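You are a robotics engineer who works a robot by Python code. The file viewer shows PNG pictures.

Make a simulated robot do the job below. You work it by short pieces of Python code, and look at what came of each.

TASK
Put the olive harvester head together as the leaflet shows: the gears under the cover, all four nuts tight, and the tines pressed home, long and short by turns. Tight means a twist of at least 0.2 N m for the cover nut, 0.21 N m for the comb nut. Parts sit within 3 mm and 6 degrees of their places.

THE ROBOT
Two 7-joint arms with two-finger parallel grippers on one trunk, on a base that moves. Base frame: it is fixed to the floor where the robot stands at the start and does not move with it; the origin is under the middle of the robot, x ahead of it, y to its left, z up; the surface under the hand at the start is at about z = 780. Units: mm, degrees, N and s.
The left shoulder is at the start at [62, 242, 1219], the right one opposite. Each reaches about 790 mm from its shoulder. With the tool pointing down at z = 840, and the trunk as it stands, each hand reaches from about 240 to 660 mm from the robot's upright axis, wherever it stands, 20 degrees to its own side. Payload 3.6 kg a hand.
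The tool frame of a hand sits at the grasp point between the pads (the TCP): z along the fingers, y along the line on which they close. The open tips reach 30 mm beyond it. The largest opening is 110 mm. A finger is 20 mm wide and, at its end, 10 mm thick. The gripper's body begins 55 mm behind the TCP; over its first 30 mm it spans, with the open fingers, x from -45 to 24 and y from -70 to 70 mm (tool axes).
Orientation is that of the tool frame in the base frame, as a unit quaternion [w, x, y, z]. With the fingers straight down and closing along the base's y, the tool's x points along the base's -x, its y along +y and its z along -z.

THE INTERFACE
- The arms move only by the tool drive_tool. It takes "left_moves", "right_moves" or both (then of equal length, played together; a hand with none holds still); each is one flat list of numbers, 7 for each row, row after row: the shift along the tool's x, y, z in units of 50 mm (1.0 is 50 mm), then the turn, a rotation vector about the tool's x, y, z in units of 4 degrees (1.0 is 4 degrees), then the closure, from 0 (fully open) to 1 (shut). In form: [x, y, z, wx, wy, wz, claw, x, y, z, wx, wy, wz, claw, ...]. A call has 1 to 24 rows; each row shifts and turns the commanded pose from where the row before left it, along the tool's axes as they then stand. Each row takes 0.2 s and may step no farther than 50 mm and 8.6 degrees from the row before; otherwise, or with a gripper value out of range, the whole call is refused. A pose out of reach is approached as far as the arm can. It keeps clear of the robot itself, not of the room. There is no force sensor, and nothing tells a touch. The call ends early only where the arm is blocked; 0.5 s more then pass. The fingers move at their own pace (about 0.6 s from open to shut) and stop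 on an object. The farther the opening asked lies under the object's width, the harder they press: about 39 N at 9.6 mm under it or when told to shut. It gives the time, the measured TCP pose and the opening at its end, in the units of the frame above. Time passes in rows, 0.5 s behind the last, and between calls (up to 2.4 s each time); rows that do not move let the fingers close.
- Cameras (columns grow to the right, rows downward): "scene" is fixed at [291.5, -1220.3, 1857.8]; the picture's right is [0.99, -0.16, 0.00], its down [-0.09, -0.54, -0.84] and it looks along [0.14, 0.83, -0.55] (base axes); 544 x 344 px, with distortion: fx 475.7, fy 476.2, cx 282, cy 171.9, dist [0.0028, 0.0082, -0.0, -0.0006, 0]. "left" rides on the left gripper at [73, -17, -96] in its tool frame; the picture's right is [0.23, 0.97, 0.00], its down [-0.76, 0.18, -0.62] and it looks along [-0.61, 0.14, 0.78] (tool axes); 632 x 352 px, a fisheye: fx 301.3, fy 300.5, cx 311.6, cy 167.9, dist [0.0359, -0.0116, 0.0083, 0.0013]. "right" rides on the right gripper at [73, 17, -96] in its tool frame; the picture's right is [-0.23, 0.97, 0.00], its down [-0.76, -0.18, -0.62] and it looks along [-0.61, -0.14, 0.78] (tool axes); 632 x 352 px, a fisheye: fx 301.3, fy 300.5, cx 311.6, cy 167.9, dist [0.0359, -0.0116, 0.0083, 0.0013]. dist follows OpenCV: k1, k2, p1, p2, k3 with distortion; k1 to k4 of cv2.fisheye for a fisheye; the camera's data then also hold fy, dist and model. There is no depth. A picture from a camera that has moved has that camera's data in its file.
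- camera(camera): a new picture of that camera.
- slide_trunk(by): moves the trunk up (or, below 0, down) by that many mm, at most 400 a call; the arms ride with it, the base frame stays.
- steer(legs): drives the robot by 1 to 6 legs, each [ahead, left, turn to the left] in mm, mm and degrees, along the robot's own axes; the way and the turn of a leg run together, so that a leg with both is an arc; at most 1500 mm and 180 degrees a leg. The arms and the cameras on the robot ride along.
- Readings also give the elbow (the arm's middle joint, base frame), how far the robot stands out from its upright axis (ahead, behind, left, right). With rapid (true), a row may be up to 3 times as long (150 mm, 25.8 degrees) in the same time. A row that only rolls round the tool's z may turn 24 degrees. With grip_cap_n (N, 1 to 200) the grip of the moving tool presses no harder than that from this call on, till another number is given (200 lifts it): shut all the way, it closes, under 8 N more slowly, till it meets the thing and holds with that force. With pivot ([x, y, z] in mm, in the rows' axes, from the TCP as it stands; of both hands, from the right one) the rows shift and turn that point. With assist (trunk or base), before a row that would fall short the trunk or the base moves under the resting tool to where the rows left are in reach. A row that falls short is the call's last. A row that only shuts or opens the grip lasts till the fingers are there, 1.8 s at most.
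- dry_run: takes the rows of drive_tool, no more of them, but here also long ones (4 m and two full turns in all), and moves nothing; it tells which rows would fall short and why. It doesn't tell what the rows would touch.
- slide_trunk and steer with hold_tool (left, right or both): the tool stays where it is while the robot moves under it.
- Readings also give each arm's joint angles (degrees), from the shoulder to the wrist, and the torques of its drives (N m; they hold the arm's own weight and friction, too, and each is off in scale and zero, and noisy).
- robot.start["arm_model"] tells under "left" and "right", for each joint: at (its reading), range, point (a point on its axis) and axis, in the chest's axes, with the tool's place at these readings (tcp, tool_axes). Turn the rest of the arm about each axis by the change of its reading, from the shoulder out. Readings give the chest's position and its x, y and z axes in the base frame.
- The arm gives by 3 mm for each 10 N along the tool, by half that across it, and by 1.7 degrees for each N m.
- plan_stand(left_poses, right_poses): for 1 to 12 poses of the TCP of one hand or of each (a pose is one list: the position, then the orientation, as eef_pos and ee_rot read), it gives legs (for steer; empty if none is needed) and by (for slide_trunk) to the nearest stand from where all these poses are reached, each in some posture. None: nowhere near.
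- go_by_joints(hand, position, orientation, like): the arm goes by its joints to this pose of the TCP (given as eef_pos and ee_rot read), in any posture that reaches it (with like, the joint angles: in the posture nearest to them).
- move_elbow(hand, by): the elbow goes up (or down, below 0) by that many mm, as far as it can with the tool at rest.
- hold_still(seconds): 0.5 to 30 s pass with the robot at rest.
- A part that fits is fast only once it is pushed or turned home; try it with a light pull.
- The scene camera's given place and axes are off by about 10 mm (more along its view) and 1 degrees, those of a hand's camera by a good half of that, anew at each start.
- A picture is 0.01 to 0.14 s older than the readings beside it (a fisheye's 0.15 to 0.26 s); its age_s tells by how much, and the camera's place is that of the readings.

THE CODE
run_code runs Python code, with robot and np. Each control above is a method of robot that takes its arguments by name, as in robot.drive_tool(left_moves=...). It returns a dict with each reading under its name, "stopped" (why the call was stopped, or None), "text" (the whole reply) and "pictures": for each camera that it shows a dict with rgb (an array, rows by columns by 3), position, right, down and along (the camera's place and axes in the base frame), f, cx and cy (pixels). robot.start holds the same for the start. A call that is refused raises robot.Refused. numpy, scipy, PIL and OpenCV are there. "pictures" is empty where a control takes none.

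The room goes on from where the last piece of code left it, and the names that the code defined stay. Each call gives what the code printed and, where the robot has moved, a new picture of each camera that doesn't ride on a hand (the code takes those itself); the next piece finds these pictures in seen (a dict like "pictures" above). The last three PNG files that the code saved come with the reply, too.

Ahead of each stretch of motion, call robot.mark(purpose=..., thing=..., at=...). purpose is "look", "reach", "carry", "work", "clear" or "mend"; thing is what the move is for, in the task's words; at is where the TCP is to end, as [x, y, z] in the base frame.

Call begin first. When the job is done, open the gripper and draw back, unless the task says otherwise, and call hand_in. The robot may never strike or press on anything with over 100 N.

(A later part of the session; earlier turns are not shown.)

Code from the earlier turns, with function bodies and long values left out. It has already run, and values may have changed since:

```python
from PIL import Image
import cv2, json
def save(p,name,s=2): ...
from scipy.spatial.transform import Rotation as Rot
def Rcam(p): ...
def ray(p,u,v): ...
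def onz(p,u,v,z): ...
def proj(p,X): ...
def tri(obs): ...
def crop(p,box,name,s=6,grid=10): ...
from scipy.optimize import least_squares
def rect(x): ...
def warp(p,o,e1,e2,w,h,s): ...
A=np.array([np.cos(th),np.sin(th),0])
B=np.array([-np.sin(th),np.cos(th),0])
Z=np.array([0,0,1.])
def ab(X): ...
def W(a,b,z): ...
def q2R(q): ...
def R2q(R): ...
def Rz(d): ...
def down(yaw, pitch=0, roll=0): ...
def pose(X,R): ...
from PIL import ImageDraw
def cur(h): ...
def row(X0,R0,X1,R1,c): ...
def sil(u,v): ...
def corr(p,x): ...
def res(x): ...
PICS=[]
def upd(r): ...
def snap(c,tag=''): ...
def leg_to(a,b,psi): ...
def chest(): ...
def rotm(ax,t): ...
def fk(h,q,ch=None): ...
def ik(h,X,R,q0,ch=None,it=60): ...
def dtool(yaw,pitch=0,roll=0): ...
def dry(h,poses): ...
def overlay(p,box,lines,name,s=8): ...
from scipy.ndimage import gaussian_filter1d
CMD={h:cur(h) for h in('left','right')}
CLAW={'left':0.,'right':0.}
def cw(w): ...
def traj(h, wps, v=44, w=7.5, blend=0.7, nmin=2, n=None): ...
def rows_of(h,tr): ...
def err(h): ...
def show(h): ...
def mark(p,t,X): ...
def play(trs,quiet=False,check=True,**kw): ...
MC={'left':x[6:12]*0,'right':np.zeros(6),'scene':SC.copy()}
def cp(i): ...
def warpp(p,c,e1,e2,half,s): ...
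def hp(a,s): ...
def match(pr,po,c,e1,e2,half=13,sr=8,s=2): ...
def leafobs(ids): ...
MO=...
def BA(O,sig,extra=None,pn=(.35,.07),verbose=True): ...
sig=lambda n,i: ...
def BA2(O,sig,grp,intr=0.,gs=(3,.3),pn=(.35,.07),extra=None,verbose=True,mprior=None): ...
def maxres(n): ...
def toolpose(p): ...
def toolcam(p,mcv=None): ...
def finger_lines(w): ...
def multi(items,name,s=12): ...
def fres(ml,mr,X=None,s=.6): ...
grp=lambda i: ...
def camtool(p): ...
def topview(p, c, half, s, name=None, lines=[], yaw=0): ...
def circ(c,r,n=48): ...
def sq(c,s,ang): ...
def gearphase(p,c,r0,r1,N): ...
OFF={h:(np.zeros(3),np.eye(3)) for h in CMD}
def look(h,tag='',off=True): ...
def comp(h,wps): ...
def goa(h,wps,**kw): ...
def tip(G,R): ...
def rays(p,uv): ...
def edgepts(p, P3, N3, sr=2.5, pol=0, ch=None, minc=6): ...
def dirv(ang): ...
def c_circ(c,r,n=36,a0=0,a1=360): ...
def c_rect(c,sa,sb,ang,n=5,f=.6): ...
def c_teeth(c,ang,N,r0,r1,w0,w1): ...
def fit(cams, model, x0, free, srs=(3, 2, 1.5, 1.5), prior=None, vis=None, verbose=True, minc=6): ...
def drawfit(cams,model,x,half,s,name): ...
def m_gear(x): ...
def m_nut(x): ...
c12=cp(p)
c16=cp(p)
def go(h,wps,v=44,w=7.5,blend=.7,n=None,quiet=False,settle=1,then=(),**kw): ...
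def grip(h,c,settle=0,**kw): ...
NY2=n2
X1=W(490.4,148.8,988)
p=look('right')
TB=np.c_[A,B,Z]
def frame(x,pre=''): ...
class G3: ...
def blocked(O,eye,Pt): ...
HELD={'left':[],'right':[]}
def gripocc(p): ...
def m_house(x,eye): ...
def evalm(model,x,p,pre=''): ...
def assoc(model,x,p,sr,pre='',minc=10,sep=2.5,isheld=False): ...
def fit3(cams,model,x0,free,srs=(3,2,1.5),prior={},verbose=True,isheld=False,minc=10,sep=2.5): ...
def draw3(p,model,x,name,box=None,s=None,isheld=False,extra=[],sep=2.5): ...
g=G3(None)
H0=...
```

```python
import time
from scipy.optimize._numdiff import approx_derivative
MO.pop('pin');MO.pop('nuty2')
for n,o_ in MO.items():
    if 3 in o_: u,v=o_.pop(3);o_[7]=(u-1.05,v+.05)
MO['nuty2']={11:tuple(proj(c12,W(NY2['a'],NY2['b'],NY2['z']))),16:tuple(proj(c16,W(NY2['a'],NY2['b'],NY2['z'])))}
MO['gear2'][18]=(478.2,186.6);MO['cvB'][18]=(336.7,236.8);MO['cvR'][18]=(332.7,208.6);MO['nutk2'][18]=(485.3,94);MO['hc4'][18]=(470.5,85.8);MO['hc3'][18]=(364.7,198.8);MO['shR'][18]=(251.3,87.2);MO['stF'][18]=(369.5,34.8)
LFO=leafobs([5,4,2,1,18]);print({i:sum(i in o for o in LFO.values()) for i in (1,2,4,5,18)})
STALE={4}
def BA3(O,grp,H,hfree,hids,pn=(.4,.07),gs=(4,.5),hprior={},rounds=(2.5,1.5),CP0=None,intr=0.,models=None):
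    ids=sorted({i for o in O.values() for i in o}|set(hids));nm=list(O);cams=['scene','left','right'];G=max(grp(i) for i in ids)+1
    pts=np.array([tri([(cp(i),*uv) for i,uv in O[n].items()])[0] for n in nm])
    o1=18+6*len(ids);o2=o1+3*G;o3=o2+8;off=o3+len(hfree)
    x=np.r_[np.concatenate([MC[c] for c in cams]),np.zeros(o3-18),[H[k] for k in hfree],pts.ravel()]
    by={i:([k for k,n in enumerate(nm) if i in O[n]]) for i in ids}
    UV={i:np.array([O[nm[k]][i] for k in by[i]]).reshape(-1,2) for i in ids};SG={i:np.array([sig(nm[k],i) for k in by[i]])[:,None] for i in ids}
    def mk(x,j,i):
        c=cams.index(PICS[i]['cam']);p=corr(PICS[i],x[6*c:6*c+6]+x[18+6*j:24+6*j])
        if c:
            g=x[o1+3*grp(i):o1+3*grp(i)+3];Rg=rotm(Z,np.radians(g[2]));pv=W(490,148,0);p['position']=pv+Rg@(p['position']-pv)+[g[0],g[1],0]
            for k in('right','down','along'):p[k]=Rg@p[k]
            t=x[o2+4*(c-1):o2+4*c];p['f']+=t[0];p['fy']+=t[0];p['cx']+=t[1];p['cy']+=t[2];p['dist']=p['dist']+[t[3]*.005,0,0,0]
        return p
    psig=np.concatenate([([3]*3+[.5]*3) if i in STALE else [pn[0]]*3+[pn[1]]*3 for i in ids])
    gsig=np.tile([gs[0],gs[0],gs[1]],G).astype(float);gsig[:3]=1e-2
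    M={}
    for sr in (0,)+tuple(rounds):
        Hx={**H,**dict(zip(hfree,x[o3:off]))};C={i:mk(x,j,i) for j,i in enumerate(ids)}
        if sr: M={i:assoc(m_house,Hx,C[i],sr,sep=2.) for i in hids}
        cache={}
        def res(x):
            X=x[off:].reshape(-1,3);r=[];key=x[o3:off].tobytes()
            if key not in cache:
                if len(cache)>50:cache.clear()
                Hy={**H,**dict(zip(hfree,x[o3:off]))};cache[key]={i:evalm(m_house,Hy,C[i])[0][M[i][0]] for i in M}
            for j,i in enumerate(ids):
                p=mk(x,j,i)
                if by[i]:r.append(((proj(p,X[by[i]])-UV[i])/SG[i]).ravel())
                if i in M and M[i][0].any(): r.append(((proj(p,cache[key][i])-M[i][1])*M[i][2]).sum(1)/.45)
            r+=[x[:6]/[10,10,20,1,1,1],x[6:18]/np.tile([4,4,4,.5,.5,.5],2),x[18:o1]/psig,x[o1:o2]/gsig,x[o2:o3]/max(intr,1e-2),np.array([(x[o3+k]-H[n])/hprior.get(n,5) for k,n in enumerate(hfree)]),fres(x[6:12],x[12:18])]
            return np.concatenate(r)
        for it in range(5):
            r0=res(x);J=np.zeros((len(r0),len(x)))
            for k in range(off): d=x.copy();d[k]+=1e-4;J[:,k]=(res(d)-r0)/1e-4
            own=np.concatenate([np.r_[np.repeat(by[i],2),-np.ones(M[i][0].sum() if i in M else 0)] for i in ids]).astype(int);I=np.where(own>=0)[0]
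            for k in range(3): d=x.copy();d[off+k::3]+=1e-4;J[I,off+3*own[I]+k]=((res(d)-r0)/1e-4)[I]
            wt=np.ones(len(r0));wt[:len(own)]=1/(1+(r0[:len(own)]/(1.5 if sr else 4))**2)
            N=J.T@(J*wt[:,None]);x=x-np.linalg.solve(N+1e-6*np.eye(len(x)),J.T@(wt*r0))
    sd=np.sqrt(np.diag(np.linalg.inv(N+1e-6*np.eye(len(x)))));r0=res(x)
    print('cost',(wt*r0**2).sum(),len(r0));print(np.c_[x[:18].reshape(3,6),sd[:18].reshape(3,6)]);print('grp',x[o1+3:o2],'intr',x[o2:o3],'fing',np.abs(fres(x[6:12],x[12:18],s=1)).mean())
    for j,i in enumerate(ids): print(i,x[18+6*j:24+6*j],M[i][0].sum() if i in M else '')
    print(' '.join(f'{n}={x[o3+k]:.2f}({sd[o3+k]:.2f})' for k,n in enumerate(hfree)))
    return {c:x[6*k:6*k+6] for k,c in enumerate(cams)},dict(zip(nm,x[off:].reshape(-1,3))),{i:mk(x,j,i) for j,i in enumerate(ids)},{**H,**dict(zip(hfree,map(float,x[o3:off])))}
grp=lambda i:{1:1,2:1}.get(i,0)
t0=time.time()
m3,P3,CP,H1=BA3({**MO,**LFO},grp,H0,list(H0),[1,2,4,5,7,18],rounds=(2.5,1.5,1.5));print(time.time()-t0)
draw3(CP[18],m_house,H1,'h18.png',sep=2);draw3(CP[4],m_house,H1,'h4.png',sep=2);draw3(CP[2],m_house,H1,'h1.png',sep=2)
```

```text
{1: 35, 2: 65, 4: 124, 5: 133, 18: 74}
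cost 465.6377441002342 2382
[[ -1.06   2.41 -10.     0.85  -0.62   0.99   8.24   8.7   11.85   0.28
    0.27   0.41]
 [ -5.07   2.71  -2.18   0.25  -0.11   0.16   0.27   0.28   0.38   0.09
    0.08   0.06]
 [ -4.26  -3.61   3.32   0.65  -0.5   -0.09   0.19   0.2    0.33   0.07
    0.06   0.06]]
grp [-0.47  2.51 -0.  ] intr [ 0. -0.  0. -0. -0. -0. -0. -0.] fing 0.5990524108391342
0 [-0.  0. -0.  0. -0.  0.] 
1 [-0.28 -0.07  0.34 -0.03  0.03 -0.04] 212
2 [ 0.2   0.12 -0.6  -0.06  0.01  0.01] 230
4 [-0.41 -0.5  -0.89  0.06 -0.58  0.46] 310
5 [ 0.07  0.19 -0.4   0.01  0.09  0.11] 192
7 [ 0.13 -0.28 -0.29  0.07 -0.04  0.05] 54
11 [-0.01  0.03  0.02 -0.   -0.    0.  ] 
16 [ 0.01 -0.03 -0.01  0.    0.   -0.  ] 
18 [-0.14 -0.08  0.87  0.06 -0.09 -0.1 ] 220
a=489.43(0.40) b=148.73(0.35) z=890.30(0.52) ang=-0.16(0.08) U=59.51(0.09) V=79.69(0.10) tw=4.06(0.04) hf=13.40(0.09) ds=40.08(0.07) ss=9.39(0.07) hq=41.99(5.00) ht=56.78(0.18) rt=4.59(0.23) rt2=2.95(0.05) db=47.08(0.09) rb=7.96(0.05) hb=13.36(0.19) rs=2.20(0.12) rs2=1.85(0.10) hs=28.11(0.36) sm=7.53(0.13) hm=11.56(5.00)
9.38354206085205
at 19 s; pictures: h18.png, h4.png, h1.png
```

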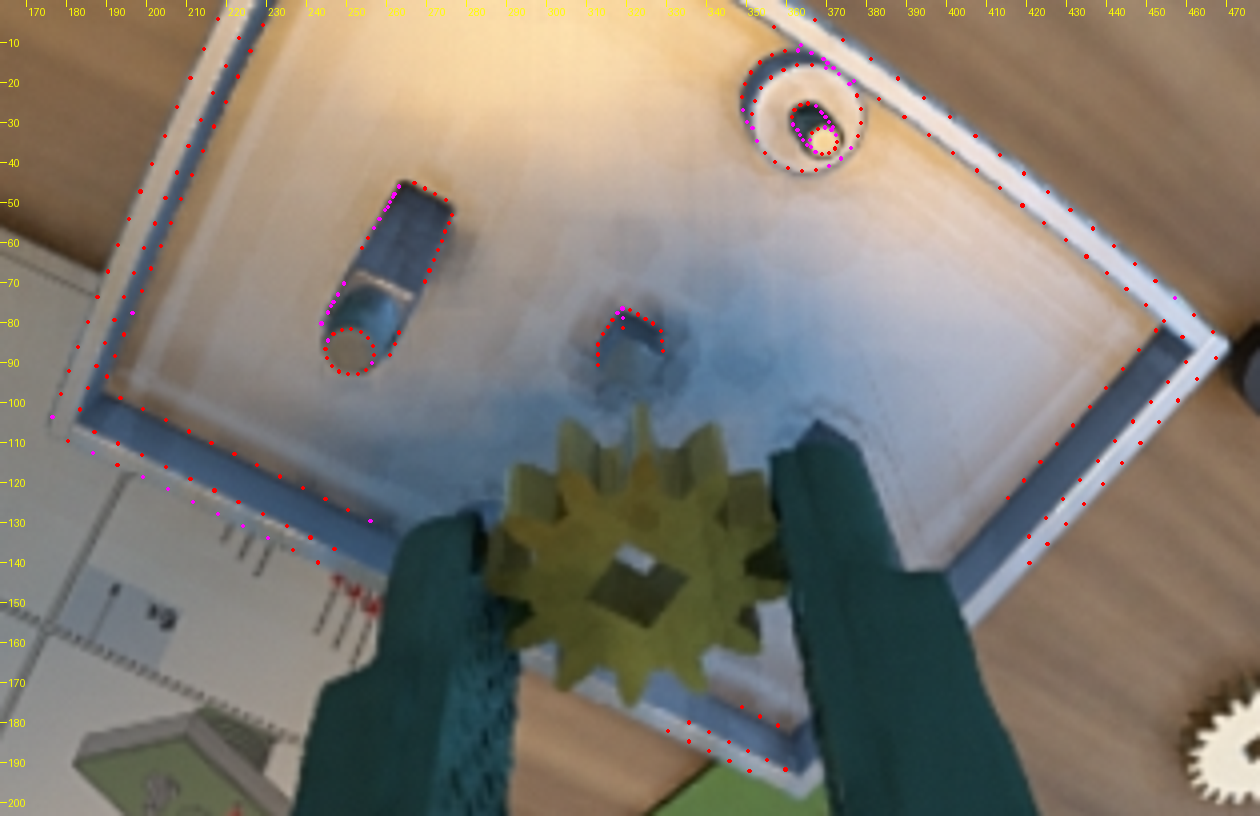

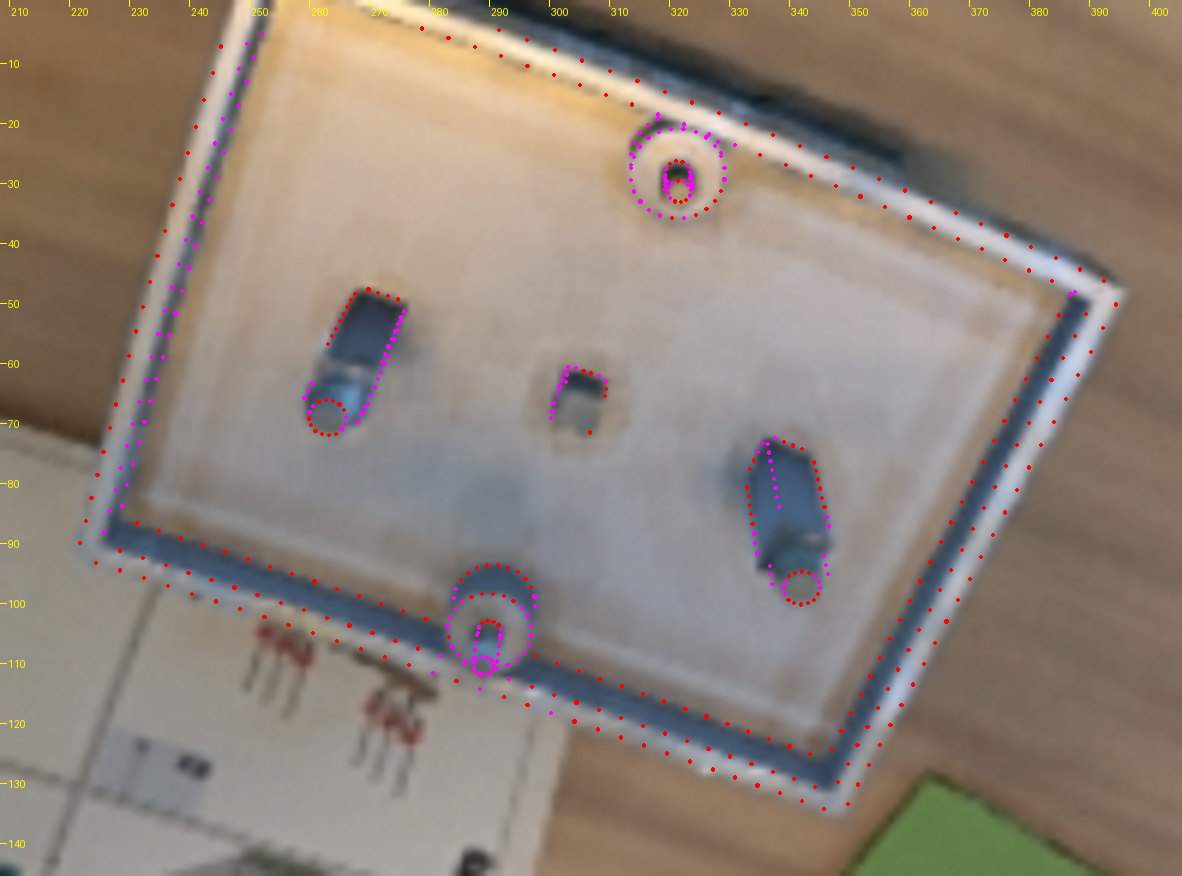

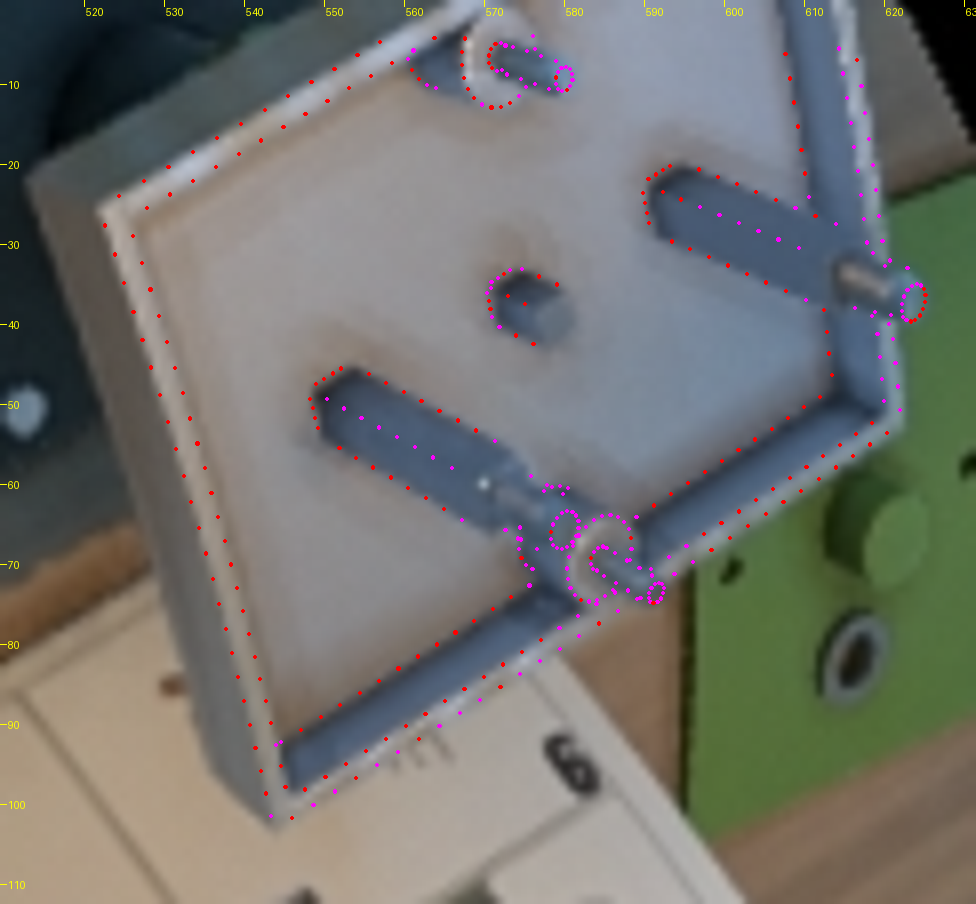

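```python
MC.update(m3);PT=P3;H={**H1,'hq':38.,'hm':11.}
def m_gear3(x,eye):
    g=G3(eye);N=x['N'];r0,r1,w0,w1=x['r0'],x['r1'],x['w0'],x['w1']
    for k in range(N):
        t=2*np.pi*k/N;e=np.array([np.cos(t),np.sin(t),0]);n=np.array([-np.sin(t),np.cos(t),0])
        for sg in(1,-1): g.seg(e*r0+sg*n*w0,e*r1+sg*n*w1,2,.3)
        g.seg(e*r1-n*.3,e*r1+n*.3,1,0)
        t+=np.pi/N;e=np.array([np.cos(t),np.sin(t),0]);n=np.array([-np.sin(t),np.cos(t),0]);g.seg(e*x['rr']-n*.3,e*x['rr']+n*.3,1,0)
    g.rect([0,0,0],x['s']/2,x['s']/2,6,f=.6)
    for o in x.get('occ',[]): g.O.append(o)
    return g
GP=dict(N=12,r0=12.3,r1=17.5,w0=2.2,w1=1.1,s=8.5,rr=12.)
PIN16=fit3([cp(16)],m_gear3,{**GP,'a':776.3,'b':-350,'z':788.5,'ang':17.2},['a','b','ang','r1','w0','w1','s','rr'],sep=0,minc=6)
q=fit3([cp(11)],m_gear3,{**GP,'a':782.9,'b':-347.6,'z':788.5,'ang':17.2},['a','b','ang','r1','w0','w1','s','rr'],sep=0,minc=6)
def intool(p,x):
    X,R=camtool(PICS[p['id']]);o,Ro=frame(x);return R.T@(o-X),R.T@Ro
def fromtool(p,t,Rt):
    X,R=camtool(PICS[p['id']]);o=ab(X+R@t);M=TB.T@R@Rt;ang=np.degrees(np.arctan2(M[1,0]-M[0,1],M[0,0]+M[1,1]));rv=np.degrees(Rot.from_matrix(Rz(-ang)@M).as_rotvec())
    return dict(a=o[0],b=o[1],z=o[2],ang=ang,rx=rv[0],ry=rv[1])
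PICS[17]['held']=[]
q=fit3([cp(17)],m_gear3,PIN16,['a','b','z','ang'],sep=0,minc=6);T17=intool(cp(17),q);print(T17[0])
c=cp(18);q=fit3([c],m_gear3,{**PIN16,**fromtool(c,*T17)},['a','b','z','ang'],sep=0,minc=6,isheld=True);print(intool(c,q)[0])
q2=fit3([c],m_gear3,q,['a','b','z','ang','rx','ry'],sep=0,minc=6,isheld=True);print(intool(c,q2)[0])
draw3(c,m_gear3,q,'a.png',isheld=True,sep=0)
h18=fit3([c],m_house,H,['a','b','z','ang'],sep=2);h=fit3([c],m_house,H,['a','b','z','ang','rx','ry'],sep=2)
for n in MO: print(n,ab(PT[n]))
```

```text
a=776.43(0.03) b=-350.04(0.03) ang=17.25(0.10) r1=17.53(0.06) w0=2.24(0.09) w1=1.04(0.09) s=8.56(0.07) rr=12.37(0.07) n 93 mad 0.08
a=782.83(0.03) b=-347.66(0.03) ang=17.17(0.11) r1=17.47(0.07) w0=2.22(0.10) w1=1.12(0.10) s=8.50(0.08) rr=12.34(0.05) n 96 mad 0.06
a=776.60(0.17) b=-351.20(0.13) z=787.49(0.31) ang=17.27(0.13) n 79 mad 0.07
[-0.25 -0.53 22.43]
a=490.01(0.23) b=149.22(0.17) z=965.12(0.42) ang=89.71(0.15) n 77 mad 0.13
[-0.61 -0.52 23.19]
a=489.87(0.28) b=149.14(0.19) z=965.36(0.49) ang=89.44(0.23) rx=-0.65(0.48) ry=0.92(0.54) n 78 mad 0.15
[-0.46 -0.48 22.95]
a=488.83(0.05) b=149.03(0.03) z=891.23(0.08) ang=-0.16(0.04) n 229 mad 0.22
a=488.93(0.05) b=149.07(0.03) z=891.15(0.08) ang=-0.11(0.04) rx=0.25(0.06) ry=-0.09(0.06) n 230 mad 0.22
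shL [489.55 188.76 945.76]
shR [489.28 108.69 946.4 ]
mot [489.82 148.78 901.34]
stB [536.48 148.69 916.65]
stF [442.57 149.35 916.49]
hc1 [429.73  69.66 904.11]
hc2 [548.37  69.52 902.77]
hc3 [548.46 227.5  905.13]
hc4 [430.14 228.39 904.38]
b1 [450.43 100.22 785.09]
b2 [527.46 100.38 783.12]
gear2 [527.09 440.11 787.23]
gear1 [ 509.39 -221.68  786.9 ]
cvA [641.65 341.21 784.89]
cvB [720.75 327.58 783.9 ]
cvR [673.35 287.72 781.68]
cvL [689.34 380.9  781.46]
knob [680.66 334.01 796.28]
cvc [592.22 288.95 779.41]
nutk2 [427.35 330.4  791.34]
bar2 [859.04 237.47 797.67]
bar1 [ 385.74 -325.43  796.88]
nuty2 [ 856.1  -261.18  792.45]
at 19 s; pictures: a.png
```

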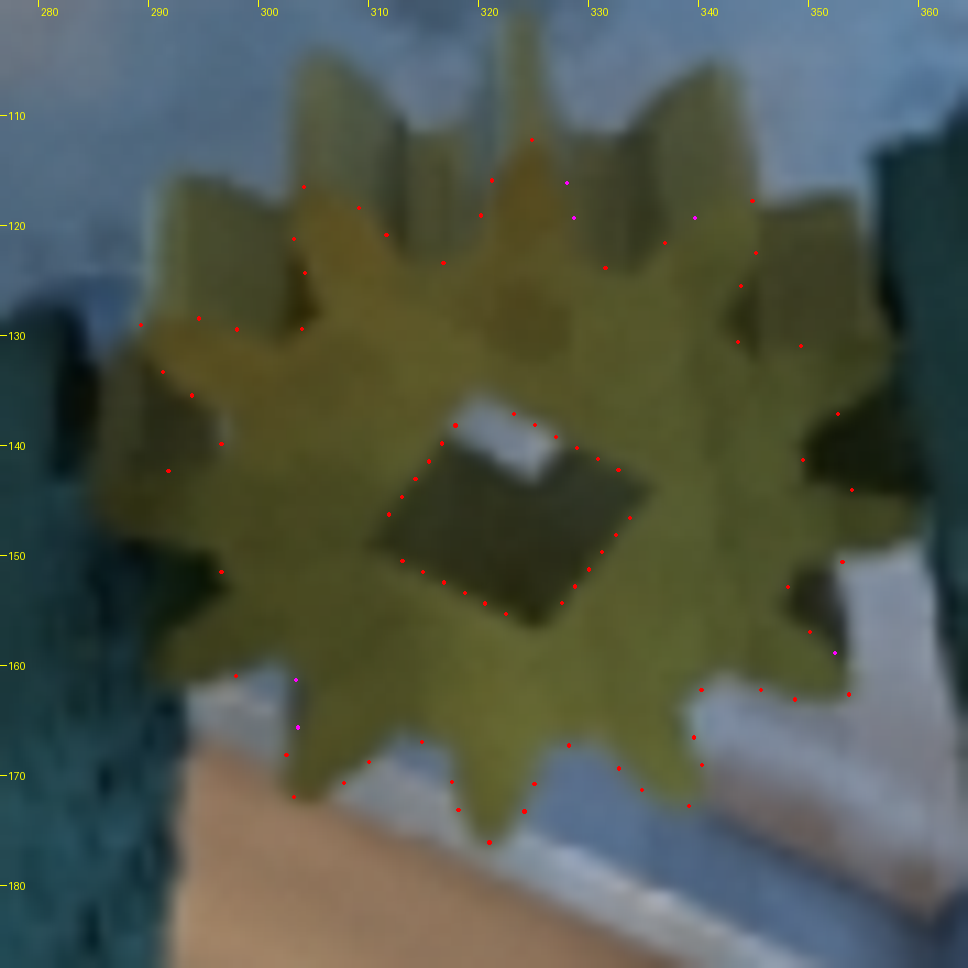

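```python
def tool_for(T,o,Ro):
    R=Ro@T[1].T;return o-R@T[0],R
def hframe(h,u,v,z,ang=0.):
    o,R=frame(h);return o+R@np.array([u,v,z]),R@Rz(ang)
TP=(np.array([-.35,-.52,22.6]),intool(c,q)[1])
HELD['right']=PICS[18]['held']
_snap=snap
def snap(c,tag=''):
    p=_snap(c,tag)
    if c!='scene':p['held']=list(HELD[c])
    return p
X1,R1=tool_for(TP,*hframe(h18,0,0,24.5,90))
mark('carry','pinion gear',X1)
goa('right',[(X1,R1)],v=20,settle=2)
p=look('right');c=cp(p)
h=fit3([c],m_house,h18,['a','b','z','ang'],sep=2)
q=fit3([c],m_gear3,{**PIN16,**fromtool(c,*TP)},['a','b','z','ang'],sep=0,minc=6,isheld=True);print(intool(c,q)[0],fromtool(c,*TP))
draw3(c,m_house,h,'a.png',sep=2)
```

```text
right t 20.2 ab [488.42 148.64 938.3 ] yaw 45.1 err [-0.35 -0.86  1.7 ] [-0.03  0.08  0.1 ] w 32.5 
   q [93.0, 16.4, -102.8, 110.3, 109.4, -92.8, 113.1] tq [17.07, -1.12, 6.38, 0.82, 0.19, 0.34, 0.16] elb [ 649.03  -87.31 1190.1 ] chest z 1220.5
   roll room [[60.0, -310.0]]
pic 19 right act [488.88 147.07 936.19] off [ 0.11 -2.44 -0.41] [ 0.05  0.07 -0.06] rd-cam [-0.46  1.57  2.11]
a=489.99(0.04) b=147.63(0.04) z=889.78(0.07) ang=-0.22(0.04) n 183 mad 0.40
a=489.64(0.19) b=147.45(0.14) z=912.76(0.35) ang=90.16(0.14) n 79 mad 0.12
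[-0.79 -0.53 23.43] {'a': np.float64(489.3319945632007), 'b': np.float64(147.13513823453667), 'z': np.float64(913.583006335854), 'ang': np.float64(89.94548156174588), 'rx': np.float64(0.1666782951384866), 'ry': np.float64(-0.34967505559416107)}
at 20 s; pictures: scene, a.png
```

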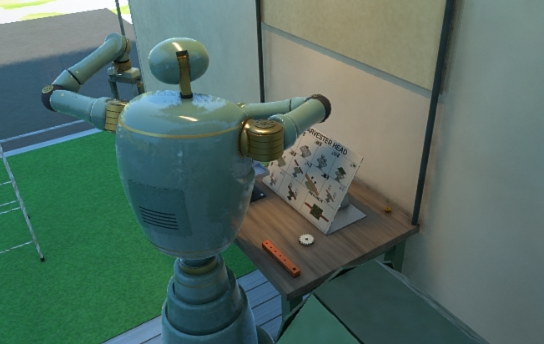

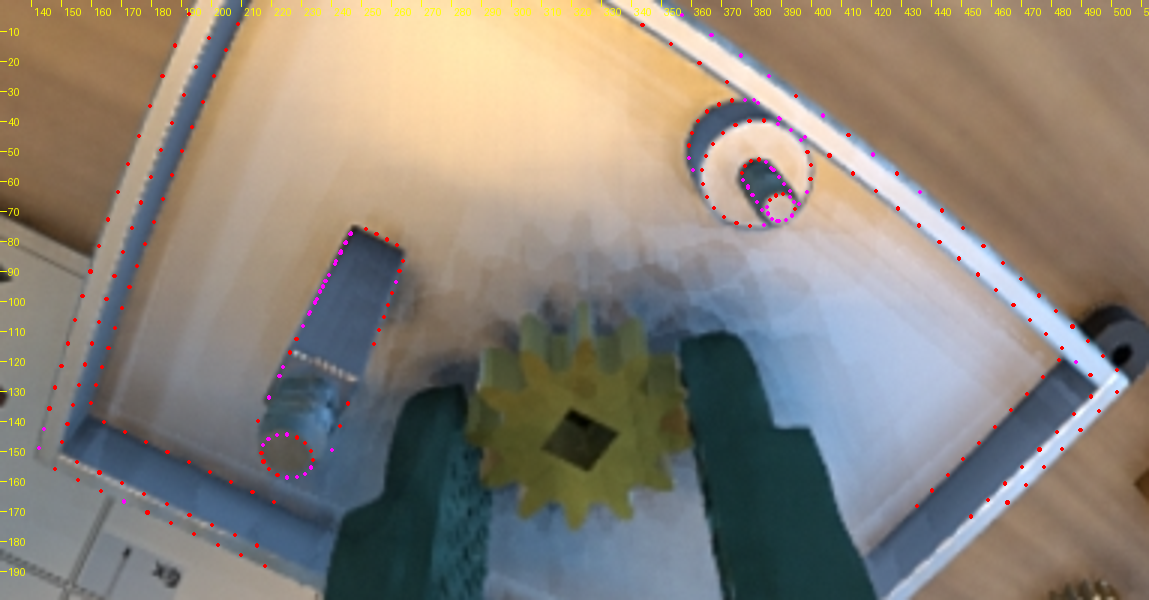

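```python
hfree=[k for k in H0 if k not in('hq','hm')]
m3,P3,CP,H2=BA3({**MO,**LFO},grp,H,hfree,[1,2,4,5,7,18,19],pn=(1.,.12),rounds=(2,1.5,1.5))
draw3(CP[19],m_house,H2,'a.png',sep=2,box=(200,20,420,180))
m4,P4,CP4,H4=BA3({**MO,**LFO},grp,H,hfree,[1,2,4,5,7,18,19],pn=(1.,.12),rounds=(2,1.5,1.5),intr=2.)
```

```text
cost 576.8800116275147 2588
[[ -1.09   2.85 -12.07   0.84  -0.59   0.96   8.27   8.71  12.06   0.3
    0.28   0.43]
 [ -5.05   2.67  -2.24   0.22  -0.1    0.11   0.35   0.34   0.41   0.12
    0.11   0.09]
 [ -4.09  -3.61   3.4    0.65  -0.56  -0.14   0.24   0.24   0.34   0.08
    0.08   0.08]]
grp [-0.48  2.52 -0.06] intr [ 0. -0.  0. -0. -0. -0.  0. -0.] fing 0.5867519684260817
0 [-0.01  0.03 -0.03  0.01 -0.01  0.01] 
1 [-0.45 -0.41  0.82 -0.05  0.02 -0.05] 200
2 [ 0.46  0.15 -0.88 -0.14 -0.02  0.01] 237
4 [-0.5  -0.56 -0.61  0.06 -0.59  0.48] 307
5 [-0.28  0.44 -0.48  0.01  0.08  0.14] 202
7 [ 0.23 -0.53 -0.55  0.12 -0.02  0.05] 70
11 [-0.01  0.02  0.01 -0.   -0.    0.  ] 
16 [ 0.01 -0.02 -0.01  0.    0.   -0.  ] 
18 [-0.48 -0.17  1.16  0.08 -0.1  -0.08] 231
19 [ 0.69  0.5  -0.09  0.1   0.04 -0.06] 173
a=489.72(0.62) b=148.39(0.58) z=889.91(0.77) ang=-0.18(0.10) U=59.56(0.13) V=79.69(0.17) tw=4.08(0.03) hf=13.51(0.08) ds=40.02(0.10) ss=9.34(0.07) ht=56.85(0.19) rt=4.59(0.10) rt2=2.94(0.04) db=47.09(0.12) rb=7.98(0.04) hb=13.41(0.17) rs=2.27(0.09) rs2=1.84(0.08) hs=28.23(0.30) sm=7.51(0.13)
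cost 569.5757155949344 2597
[[-1.83  1.62 -8.61  0.79 -0.59  0.98  8.27  8.72 12.27  0.3   0.28  0.43]
 [-5.04  1.94 -2.31 -0.06 -0.1  -0.    0.67  0.56  0.44  0.21  0.22  0.12]
 [-3.89 -3.95  3.36  0.52 -0.63 -0.17  0.39  0.33  0.35  0.12  0.14  0.09]]
grp [-0.66  2.2  -0.1 ] intr [ 0.62 -0.59  1.52 -0.93  0.24 -0.47  0.62 -0.25] fing 0.5713635275234717
0 [-0.02  0.02 -0.02  0.01 -0.01  0.01] 
1 [-0.4  -0.16  0.41 -0.06  0.01 -0.07] 206
2 [ 0.42  0.1  -0.72 -0.16 -0.03  0.03] 241
4 [-0.58 -0.71 -0.85  0.07 -0.58  0.44] 308
5 [-0.35  0.34 -0.87 -0.01  0.03  0.16] 201
7 [ 0.07 -0.48  0.02  0.1   0.    0.03] 69
11 [ 0.01 -0.02 -0.01  0.    0.   -0.  ] 
16 [-0.01  0.02  0.01 -0.   -0.    0.  ] 
18 [-0.59 -0.25  1.18  0.1  -0.05 -0.11] 229
19 [ 0.73  0.44 -0.04  0.12  0.04 -0.09] 175
a=489.38(0.72) b=148.48(0.67) z=889.48(0.89) ang=-0.12(0.11) U=59.61(0.18) V=79.73(0.23) tw=4.10(0.04) hf=13.51(0.08) ds=40.03(0.12) ss=9.34(0.07) ht=56.90(0.21) rt=4.39(0.10) rt2=2.95(0.04) db=47.11(0.15) rb=7.99(0.05) hb=13.43(0.17) rs=2.28(0.09) rs2=1.84(0.08) hs=28.23(0.30) sm=7.49(0.13)
at 20 s; pictures: a.png
```

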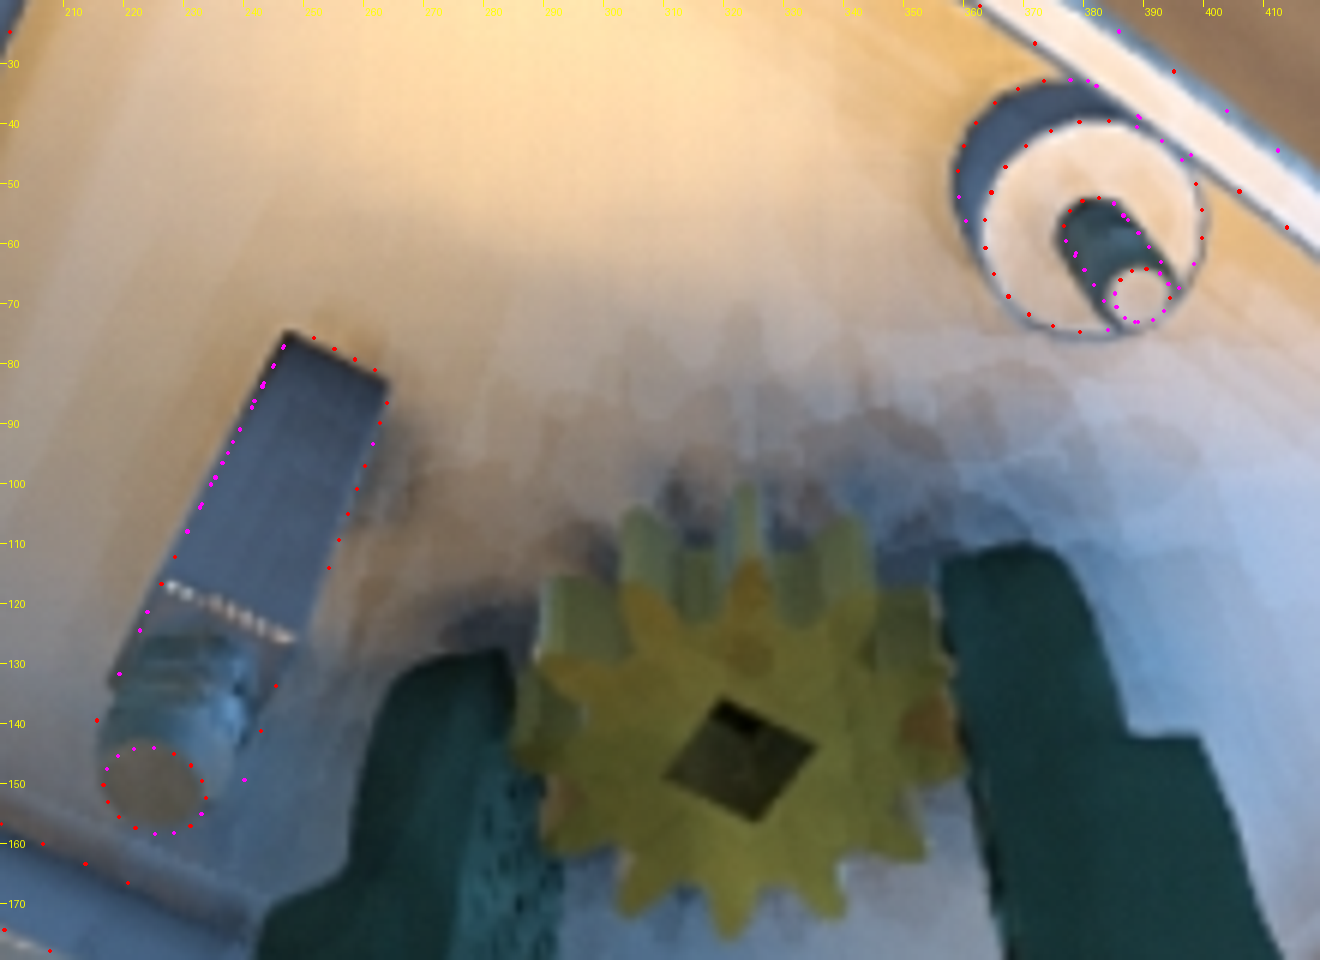

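```python
MC.update(m3);PT=P3;H={**H2,'rt':3.75,'hq':41.}
PR={'rx':.15,'ry':.15}
def locH(p,h0=None,model=None,srs=(4,2.5,1.5,1.5),**kw):
    h0={**(h0 or H),'rx':0.,'ry':0.};c=cp(p)
    return fit3([c],model or m_house,h0,['a','b','z','ang','rx','ry'],srs=srs,sep=2,prior=PR,**kw)
def rel(p,h,T):
    X,R=camtool(p);o,Ro=frame(h);t=Ro.T@(X+R@T[0]-o);M=Ro.T@R@T[1];ang=np.degrees(np.arctan2(M[1,0]-M[0,1],M[0,0]+M[1,1]))
    print('part in housing',t,'ang %.2f'%ang,'tilt',np.degrees(M[:2,2]));return t,ang
p=PICS[19];h=locH(p)
TP=(np.array([-.55,-.52,22.9]),TP[1]);rel(p,h,TP)
X1,R1=tool_for(TP,*hframe(h,0,0,22.3,90));X2,R2=tool_for(TP,*hframe(h,0,0,17,90))
mark('work','pinion gear',X2)
goa('right',[(X1,R1),(X2,R2)],v=3,blend=0,settle=1)
p=look('right',off=False);h=locH(p,h);rel(p,h,TP);c=cp(p)
q=fit3([c],m_gear3,{**PIN16,**fromtool(c,*TP)},['a','b','z','ang'],sep=0,minc=6,isheld=True);print(intool(c,q)[0])
crop(p,(240,60,410,200),'a.png',7)
```

```text
a=490.30(0.05) b=147.65(0.03) z=889.45(0.06) ang=-0.25(0.04) rx=0.35(0.04) ry=-0.31(0.06) n 208 mad 0.31
part in housing [-0.69 -0.23 23.83] ang 90.20 tilt [ 0.48 -0.  ]
right t 21.3 ab [489.96 149.14 930.1 ] yaw 45.0 err [ 0.66 -0.63  0.34] [-0.29  0.05  0.14] w 32.5 
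   q [92.4, 15.7, -103.5, 109.3, 108.4, -92.7, 113.0] tq [16.76, -2.12, 7.24, 0.59, 0.11, 0.51, 0.09] elb [ 649.29  -84.57 1188.3 ] chest z 1220.4
   roll room [[60.0, -310.0]]
pic 20 right act [489.46 148.43 929.66] off [ 0.15 -1.35 -0.1 ] [-0.35  0.05  0.2 ] rd-cam [0.5  0.72 0.44]
a=489.51(0.04) b=147.93(0.03) z=890.46(0.06) ang=-0.16(0.04) rx=0.23(0.04) ry=-0.20(0.05) n 194 mad 0.31
part in housing [ 0.8   0.61 16.3 ] ang 90.17 tilt [-0.14  0.28]
a=490.40(0.19) b=148.62(0.14) z=906.27(0.35) ang=90.06(0.15) n 77 mad 0.11
[-0.75 -0.52 23.39]
at 21 s; pictures: scene, a.png
```

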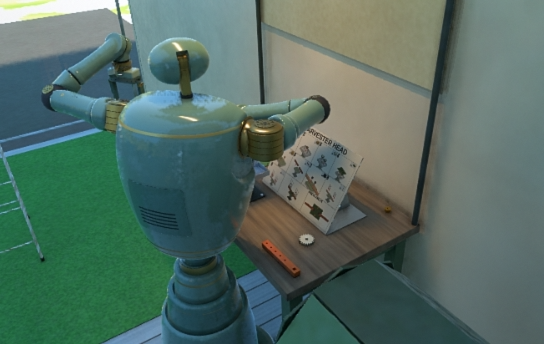

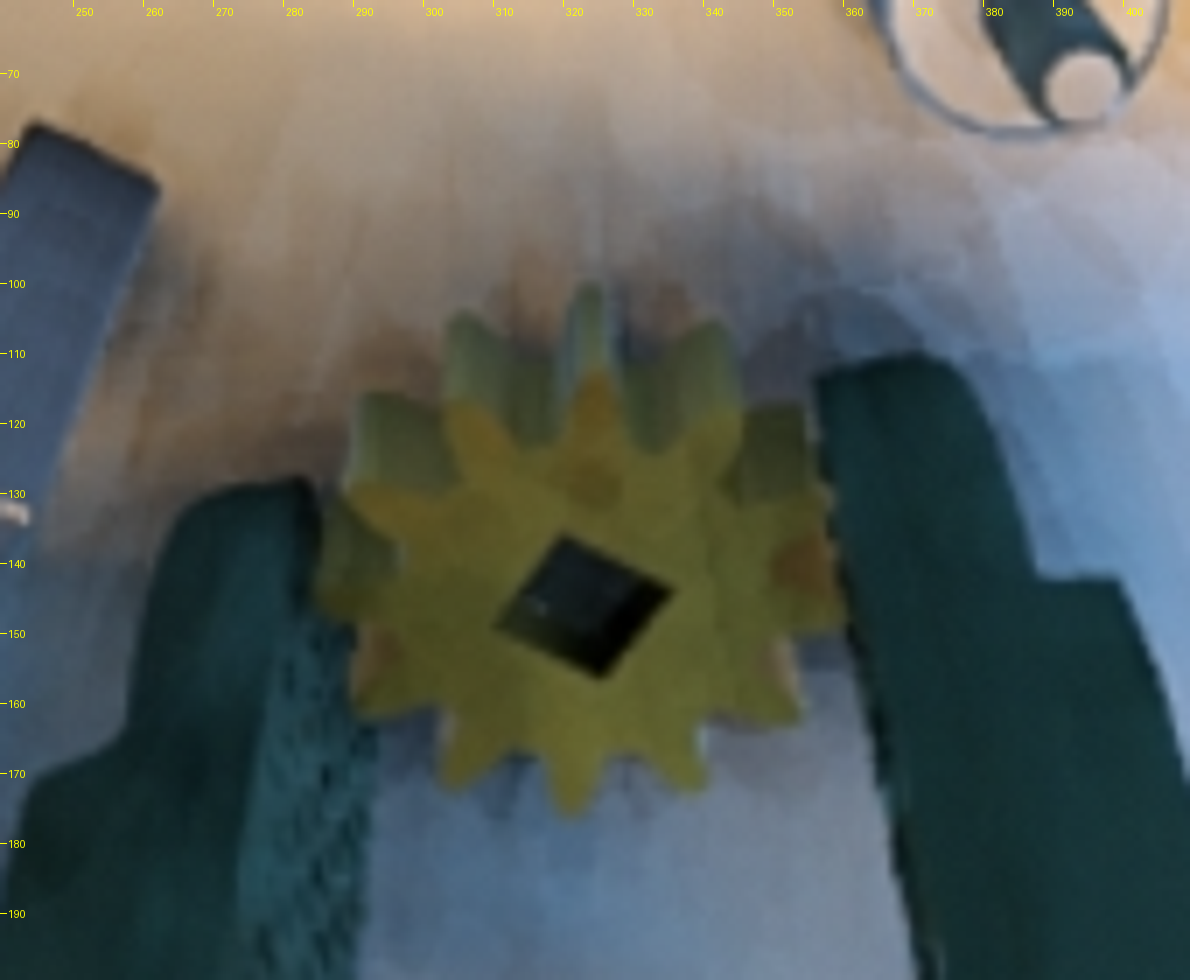

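```python
X,R=CMD['right'];X1=X+W(-.4,-.3,-7.0)
mark('work','pinion gear',X1)
go('right',[(X1,R)],v=4,settle=1)
p=look('right',off=False);h=locH(p,h);rel(p,h,TP);c=cp(p)
q=fit3([c],m_gear3,{**PIN16,**fromtool(c,*TP)},['a','b','z','ang'],sep=0,minc=6,isheld=True);print(intool(c,q)[0])
o,Ro=frame(h)
overlay(c,(270,95,380,190),[(sq(o+[0,0,11],7.5,h['ang']),'red')],'a.png',10)
```

```text
right t 22.2 ab [489.9  148.51 926.9 ] yaw 45.1 err [ 0.99 -0.96  4.14] [-0.31  0.17  0.3 ] w 32.5 
   q [91.7, 16.0, -103.7, 109.2, 107.5, -92.3, 112.6] tq [14.83, -1.4, 5.22, 0.74, 0.28, 0.37, 0.1] elb [ 647.43  -83.83 1181.9 ] chest z 1220.6
   roll room [[60.0, -310.0]]
pic 21 right act [489.8  148.54 924.64] off [ 0.89 -0.94  1.88] [-0.12  0.21  0.22] rd-cam [ 0.1  -0.03  2.26]
a=489.78(0.04) b=148.58(0.03) z=890.49(0.05) ang=-0.15(0.04) rx=0.35(0.04) ry=-0.17(0.06) n 191 mad 0.29
part in housing [ 0.78  0.18 11.25] ang 90.18 tilt [0.01 0.17]
a=490.52(0.21) b=148.72(0.16) z=901.52(0.39) ang=90.05(0.14) n 78 mad 0.18
[-0.57 -0.49 23.12]
at 22 s; pictures: scene, a.png
```

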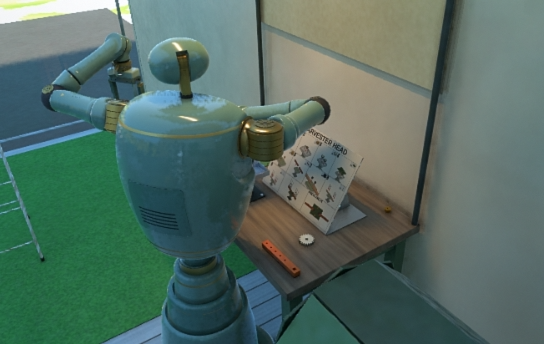

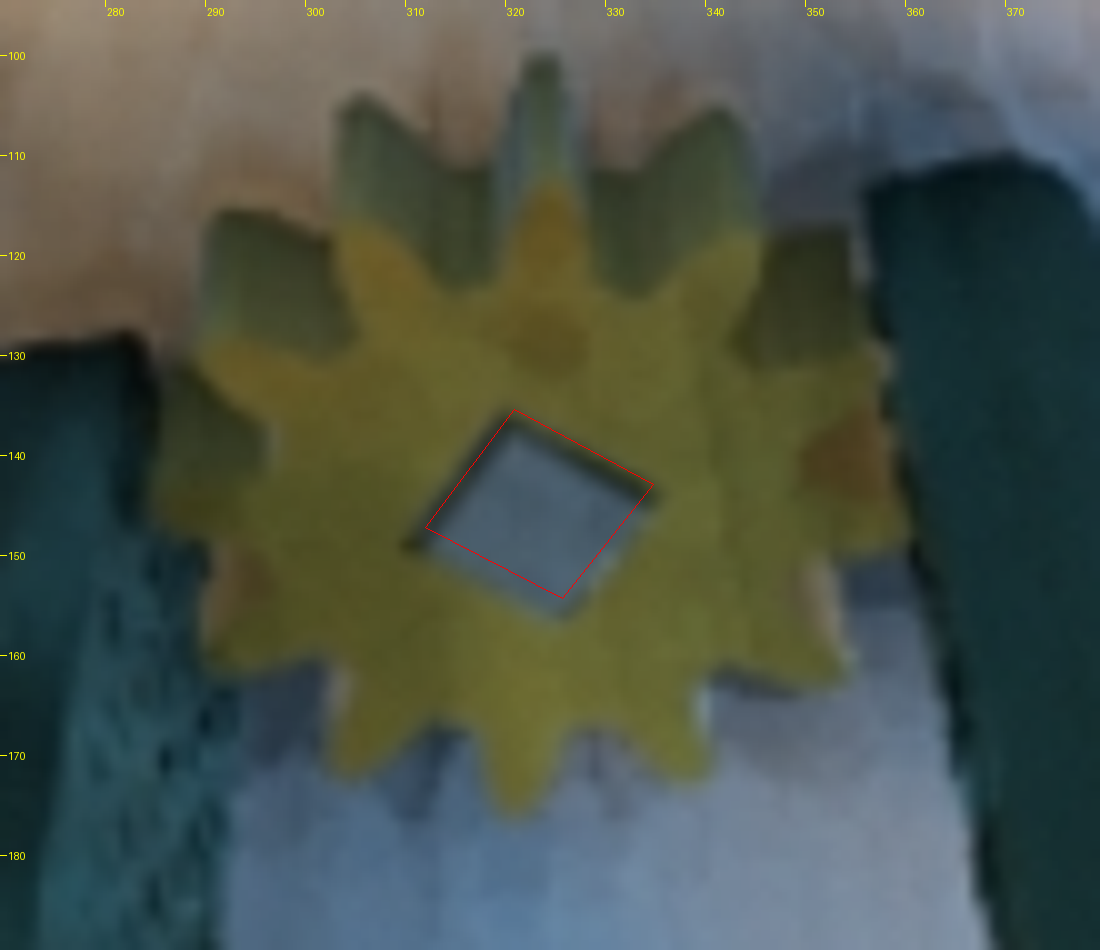

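```python
def m_gearT(x,eye):
    g=m_gear3(x,eye);N=x['N'];r0,r1,w0,w1=x['r0'],x['r1'],x['w0'],x['w1'];z=np.array([0,0,-x['th']]);g.cyl((0,0),x['rr'],-x['th'],0,-.3)
    for k in range(N):
        t=2*np.pi*k/N;e=np.array([np.cos(t),np.sin(t),0]);n=np.array([-np.sin(t),np.cos(t),0]);d=eye/np.linalg.norm(eye[:2])
        if e[:2]@d[:2]>.7:
            g.seg(z+e*r1-n*.3,z+e*r1+n*.3,1,0)
        t+=np.pi/N;e=np.array([np.cos(t),np.sin(t),0]);n=np.array([-np.sin(t),np.cos(t),0])
        if e[:2]@d[:2]>.7: g.seg(z+e*x['rr']-n*.3,z+e*x['rr']+n*.3,1,0)
    return g
for i in(18,19,21):
    c=cp(i);q=fit3([c],m_gearT,{**PIN16,**fromtool(c,*TP),'th':11.},['a','b','z','ang','th'],sep=0,minc=6,isheld=True)
draw3(c,m_gearT,q,'a.png',isheld=True,sep=0)
```

```text
a=489.96(0.23) b=149.18(0.16) z=965.41(0.41) ang=89.71(0.21) th=11.87(0.30) n 80 mad 0.21
a=489.67(0.19) b=147.48(0.14) z=912.67(0.35) ang=90.18(0.14) th=12.14(0.27) n 85 mad 0.13
a=490.54(0.21) b=148.74(0.16) z=901.48(0.39) ang=90.05(0.14) th=11.97(0.27) n 84 mad 0.18
at 22 s; pictures: a.png
```

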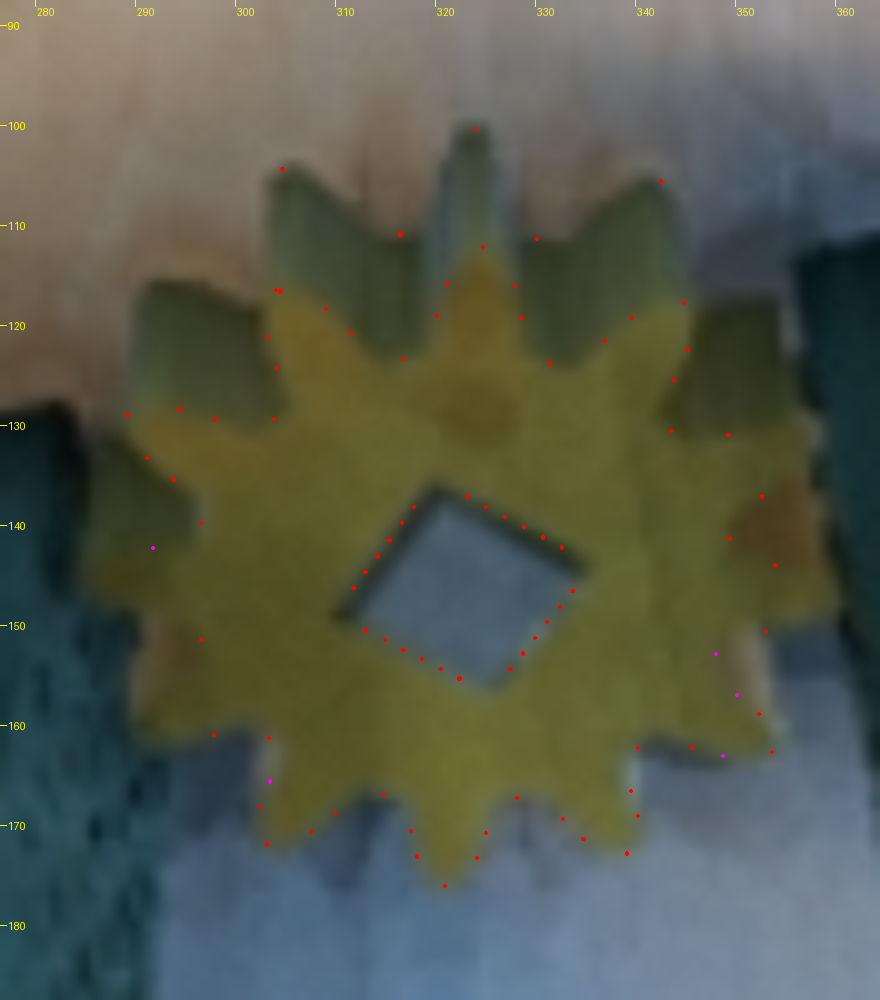

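```python
GB=dict(N=20,r0=22.3,r1=27.5,w0=2.3,w1=1.1,s=10.5,rr=22.2,th=12.)
ims=[]
for i,n in((2,'gear1'),(18,'gear2'),(5,'gear2')):
    c=CP[i];X=ab(onz(c,*MO[n][i],788.5));print(X,gearphase(c,W(*X),24,26,20));ims.append(topview(c,W(*X),40,7,None,[(circ(W(*X),27.5),'red')]))
im=Image.new('RGB',(561*3,561));[im.paste(q,(561*k,0)) for k,q in enumerate(ims)];im.save('a.png')
```

```text
[ 508.22 -222.01  788.5 ] 6.608704332475115
[526.81 437.48 788.5 ] -1.0312605266014119
[527.35 436.88 788.5 ] -0.9463927948591978
at 22 s; pictures: a.png
```

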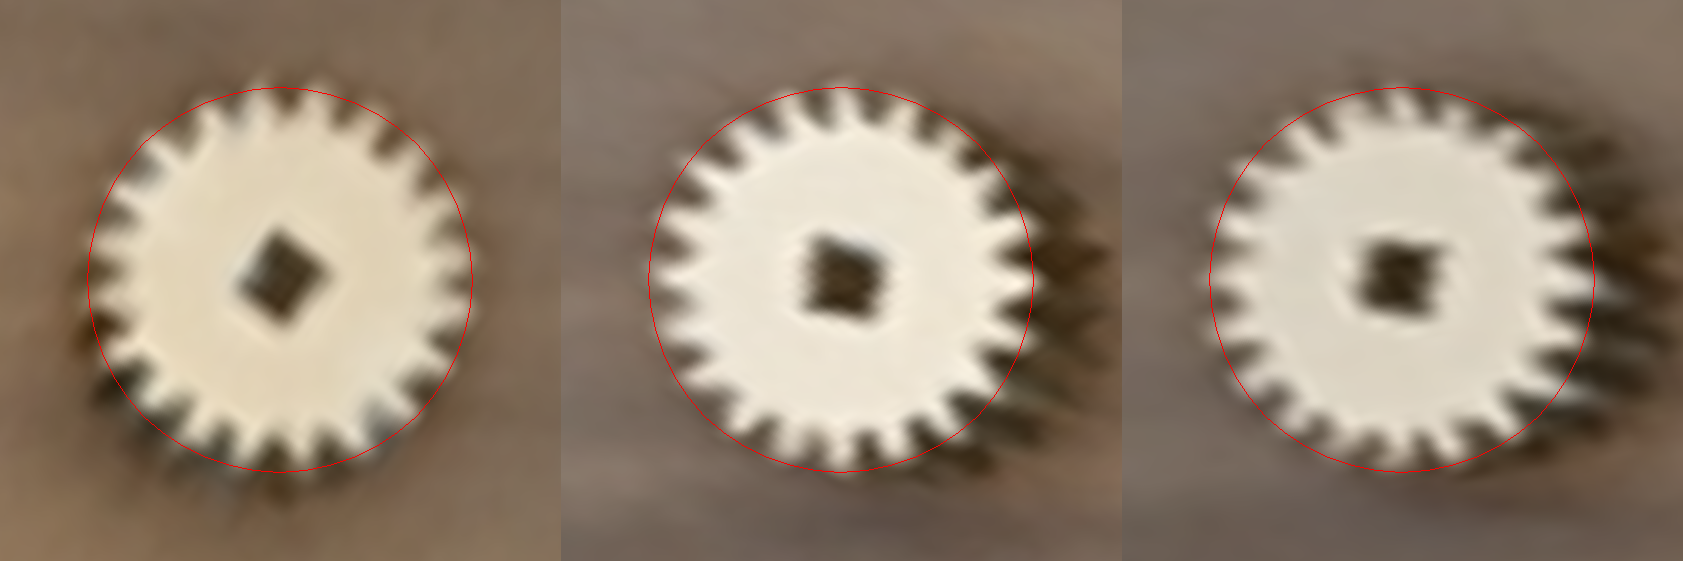

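```python
def chain(h,*segs):
    # each seg: ('g',claw,n) or ('m',wps,kw)
    sv=CMD[h],CLAW[h];tr=[]
    for s in segs:
        if s[0]=='g': t=[(CMD[h][0],CMD[h][1],s[1])]*(s[2] if len(s)>2 else 1)
        elif s[0]=='s': t=[(CMD[h][0],CMD[h][1],CLAW[h])]*s[1]
        else: t=traj(h,s[1],**(s[2] if len(s)>2 else {}))
        tr+=t;CMD[h]=t[-1][:2];CLAW[h]=t[-1][2]
    CMD[h],CLAW[h]=sv;return tr
HELD['right']=[]
X,R=CMD['right']
mark('clear','pinion gear',X+[0,0,62])
play({'right':chain('right',('m',[(X+[0,0,1.5],R,cw(41))],dict(n=1)),('g',cw(41)))})
OFF['right']=(W(.3,-.8,.3),OFF['right'][1])
G1=W(508.5,-222,788.5);X1=G1+[0,0,62]
mark('reach','white gear',X1)
goa('right',[(X+[0,0,70],R),(W(530,20,990),dtool(40),cw(60)),(W(545,-150,900),dtool(36),cw(68)),(X1,dtool(33.6),cw(68),28)],v=46,settle=2,blend=.55)
p=look('right');c=cp(p)
GB0=fit3([c],m_gear3,{**GB,'a':508.5,'b':-222,'z':788.5,'ang':6.6,'s':0.1},['a','b','ang'],sep=0,srs=(4,3,2))
save(p,'r.png')
```

```text
right t 22.7 ab [489.08 147.68 925.  ] yaw 45.1 err [ 0.17 -1.8   0.74] [-0.33  0.28  0.3 ] w 40.4 
   q [91.7, 16.0, -103.8, 109.3, 107.6, -92.2, 112.7] tq [17.18, -1.23, 6.14, 0.29, 0.0, 0.14, 0.12] elb [ 647.43  -83.83 1181.9 ] chest z 1220.4
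   roll room [[60.0, -310.0]]
Traceback (most recent call last):
  File "code40", line 18, in <module>
    goa('right',[(X+[0,0,70],R),(W(530,20,990),dtool(40),cw(60)),(W(545,-150,900),dtool(36),cw(68)),(X1,dtool(33.6),cw(68),28)],v=46,settle=2,blend=.55)
    ~~~^^^^^^^^^^^^^^^^^^^^^^^^^^^^^^^^^^^^^^^^^^^^^^^^^^^^^^^^^^^^^^^^^^^^^^^^^^^^^^^^^^^^^^^^^^^^^^^^^^^^^^^^^^^^^^^^^^^^^^^^^^^^^^^^^^^^^^^^^^^^^^^^^
  File "code21", line 9, in goa
    def goa(h,wps,**kw): return go(h,comp(h,wps),**kw)
                                ~~^^^^^^^^^^^^^^^^^^^^
  File "code28", line 6, in go
    return play({h:tr},quiet,**kw)
  File "code13", line 9, in play
    if 'every row is in reach' not in tx: raise RuntimeError('dry: '+tx)
                                          ^^^^^^^^^^^^^^^^^^^^^^^^^^^^^^
RuntimeError: dry: right hand would fall short: row 8, 9, 10, 11, 12, 13, 14 (row 8: joint 4 at its end (1 is at the shoulder); short by 11.0 mm and 0.0 degrees; the last pose is in reach with the trunk moved by 50.0 mm; with assist the robot looks for a place from which the rows are in reach)
at 23 s; pictures: scene
```

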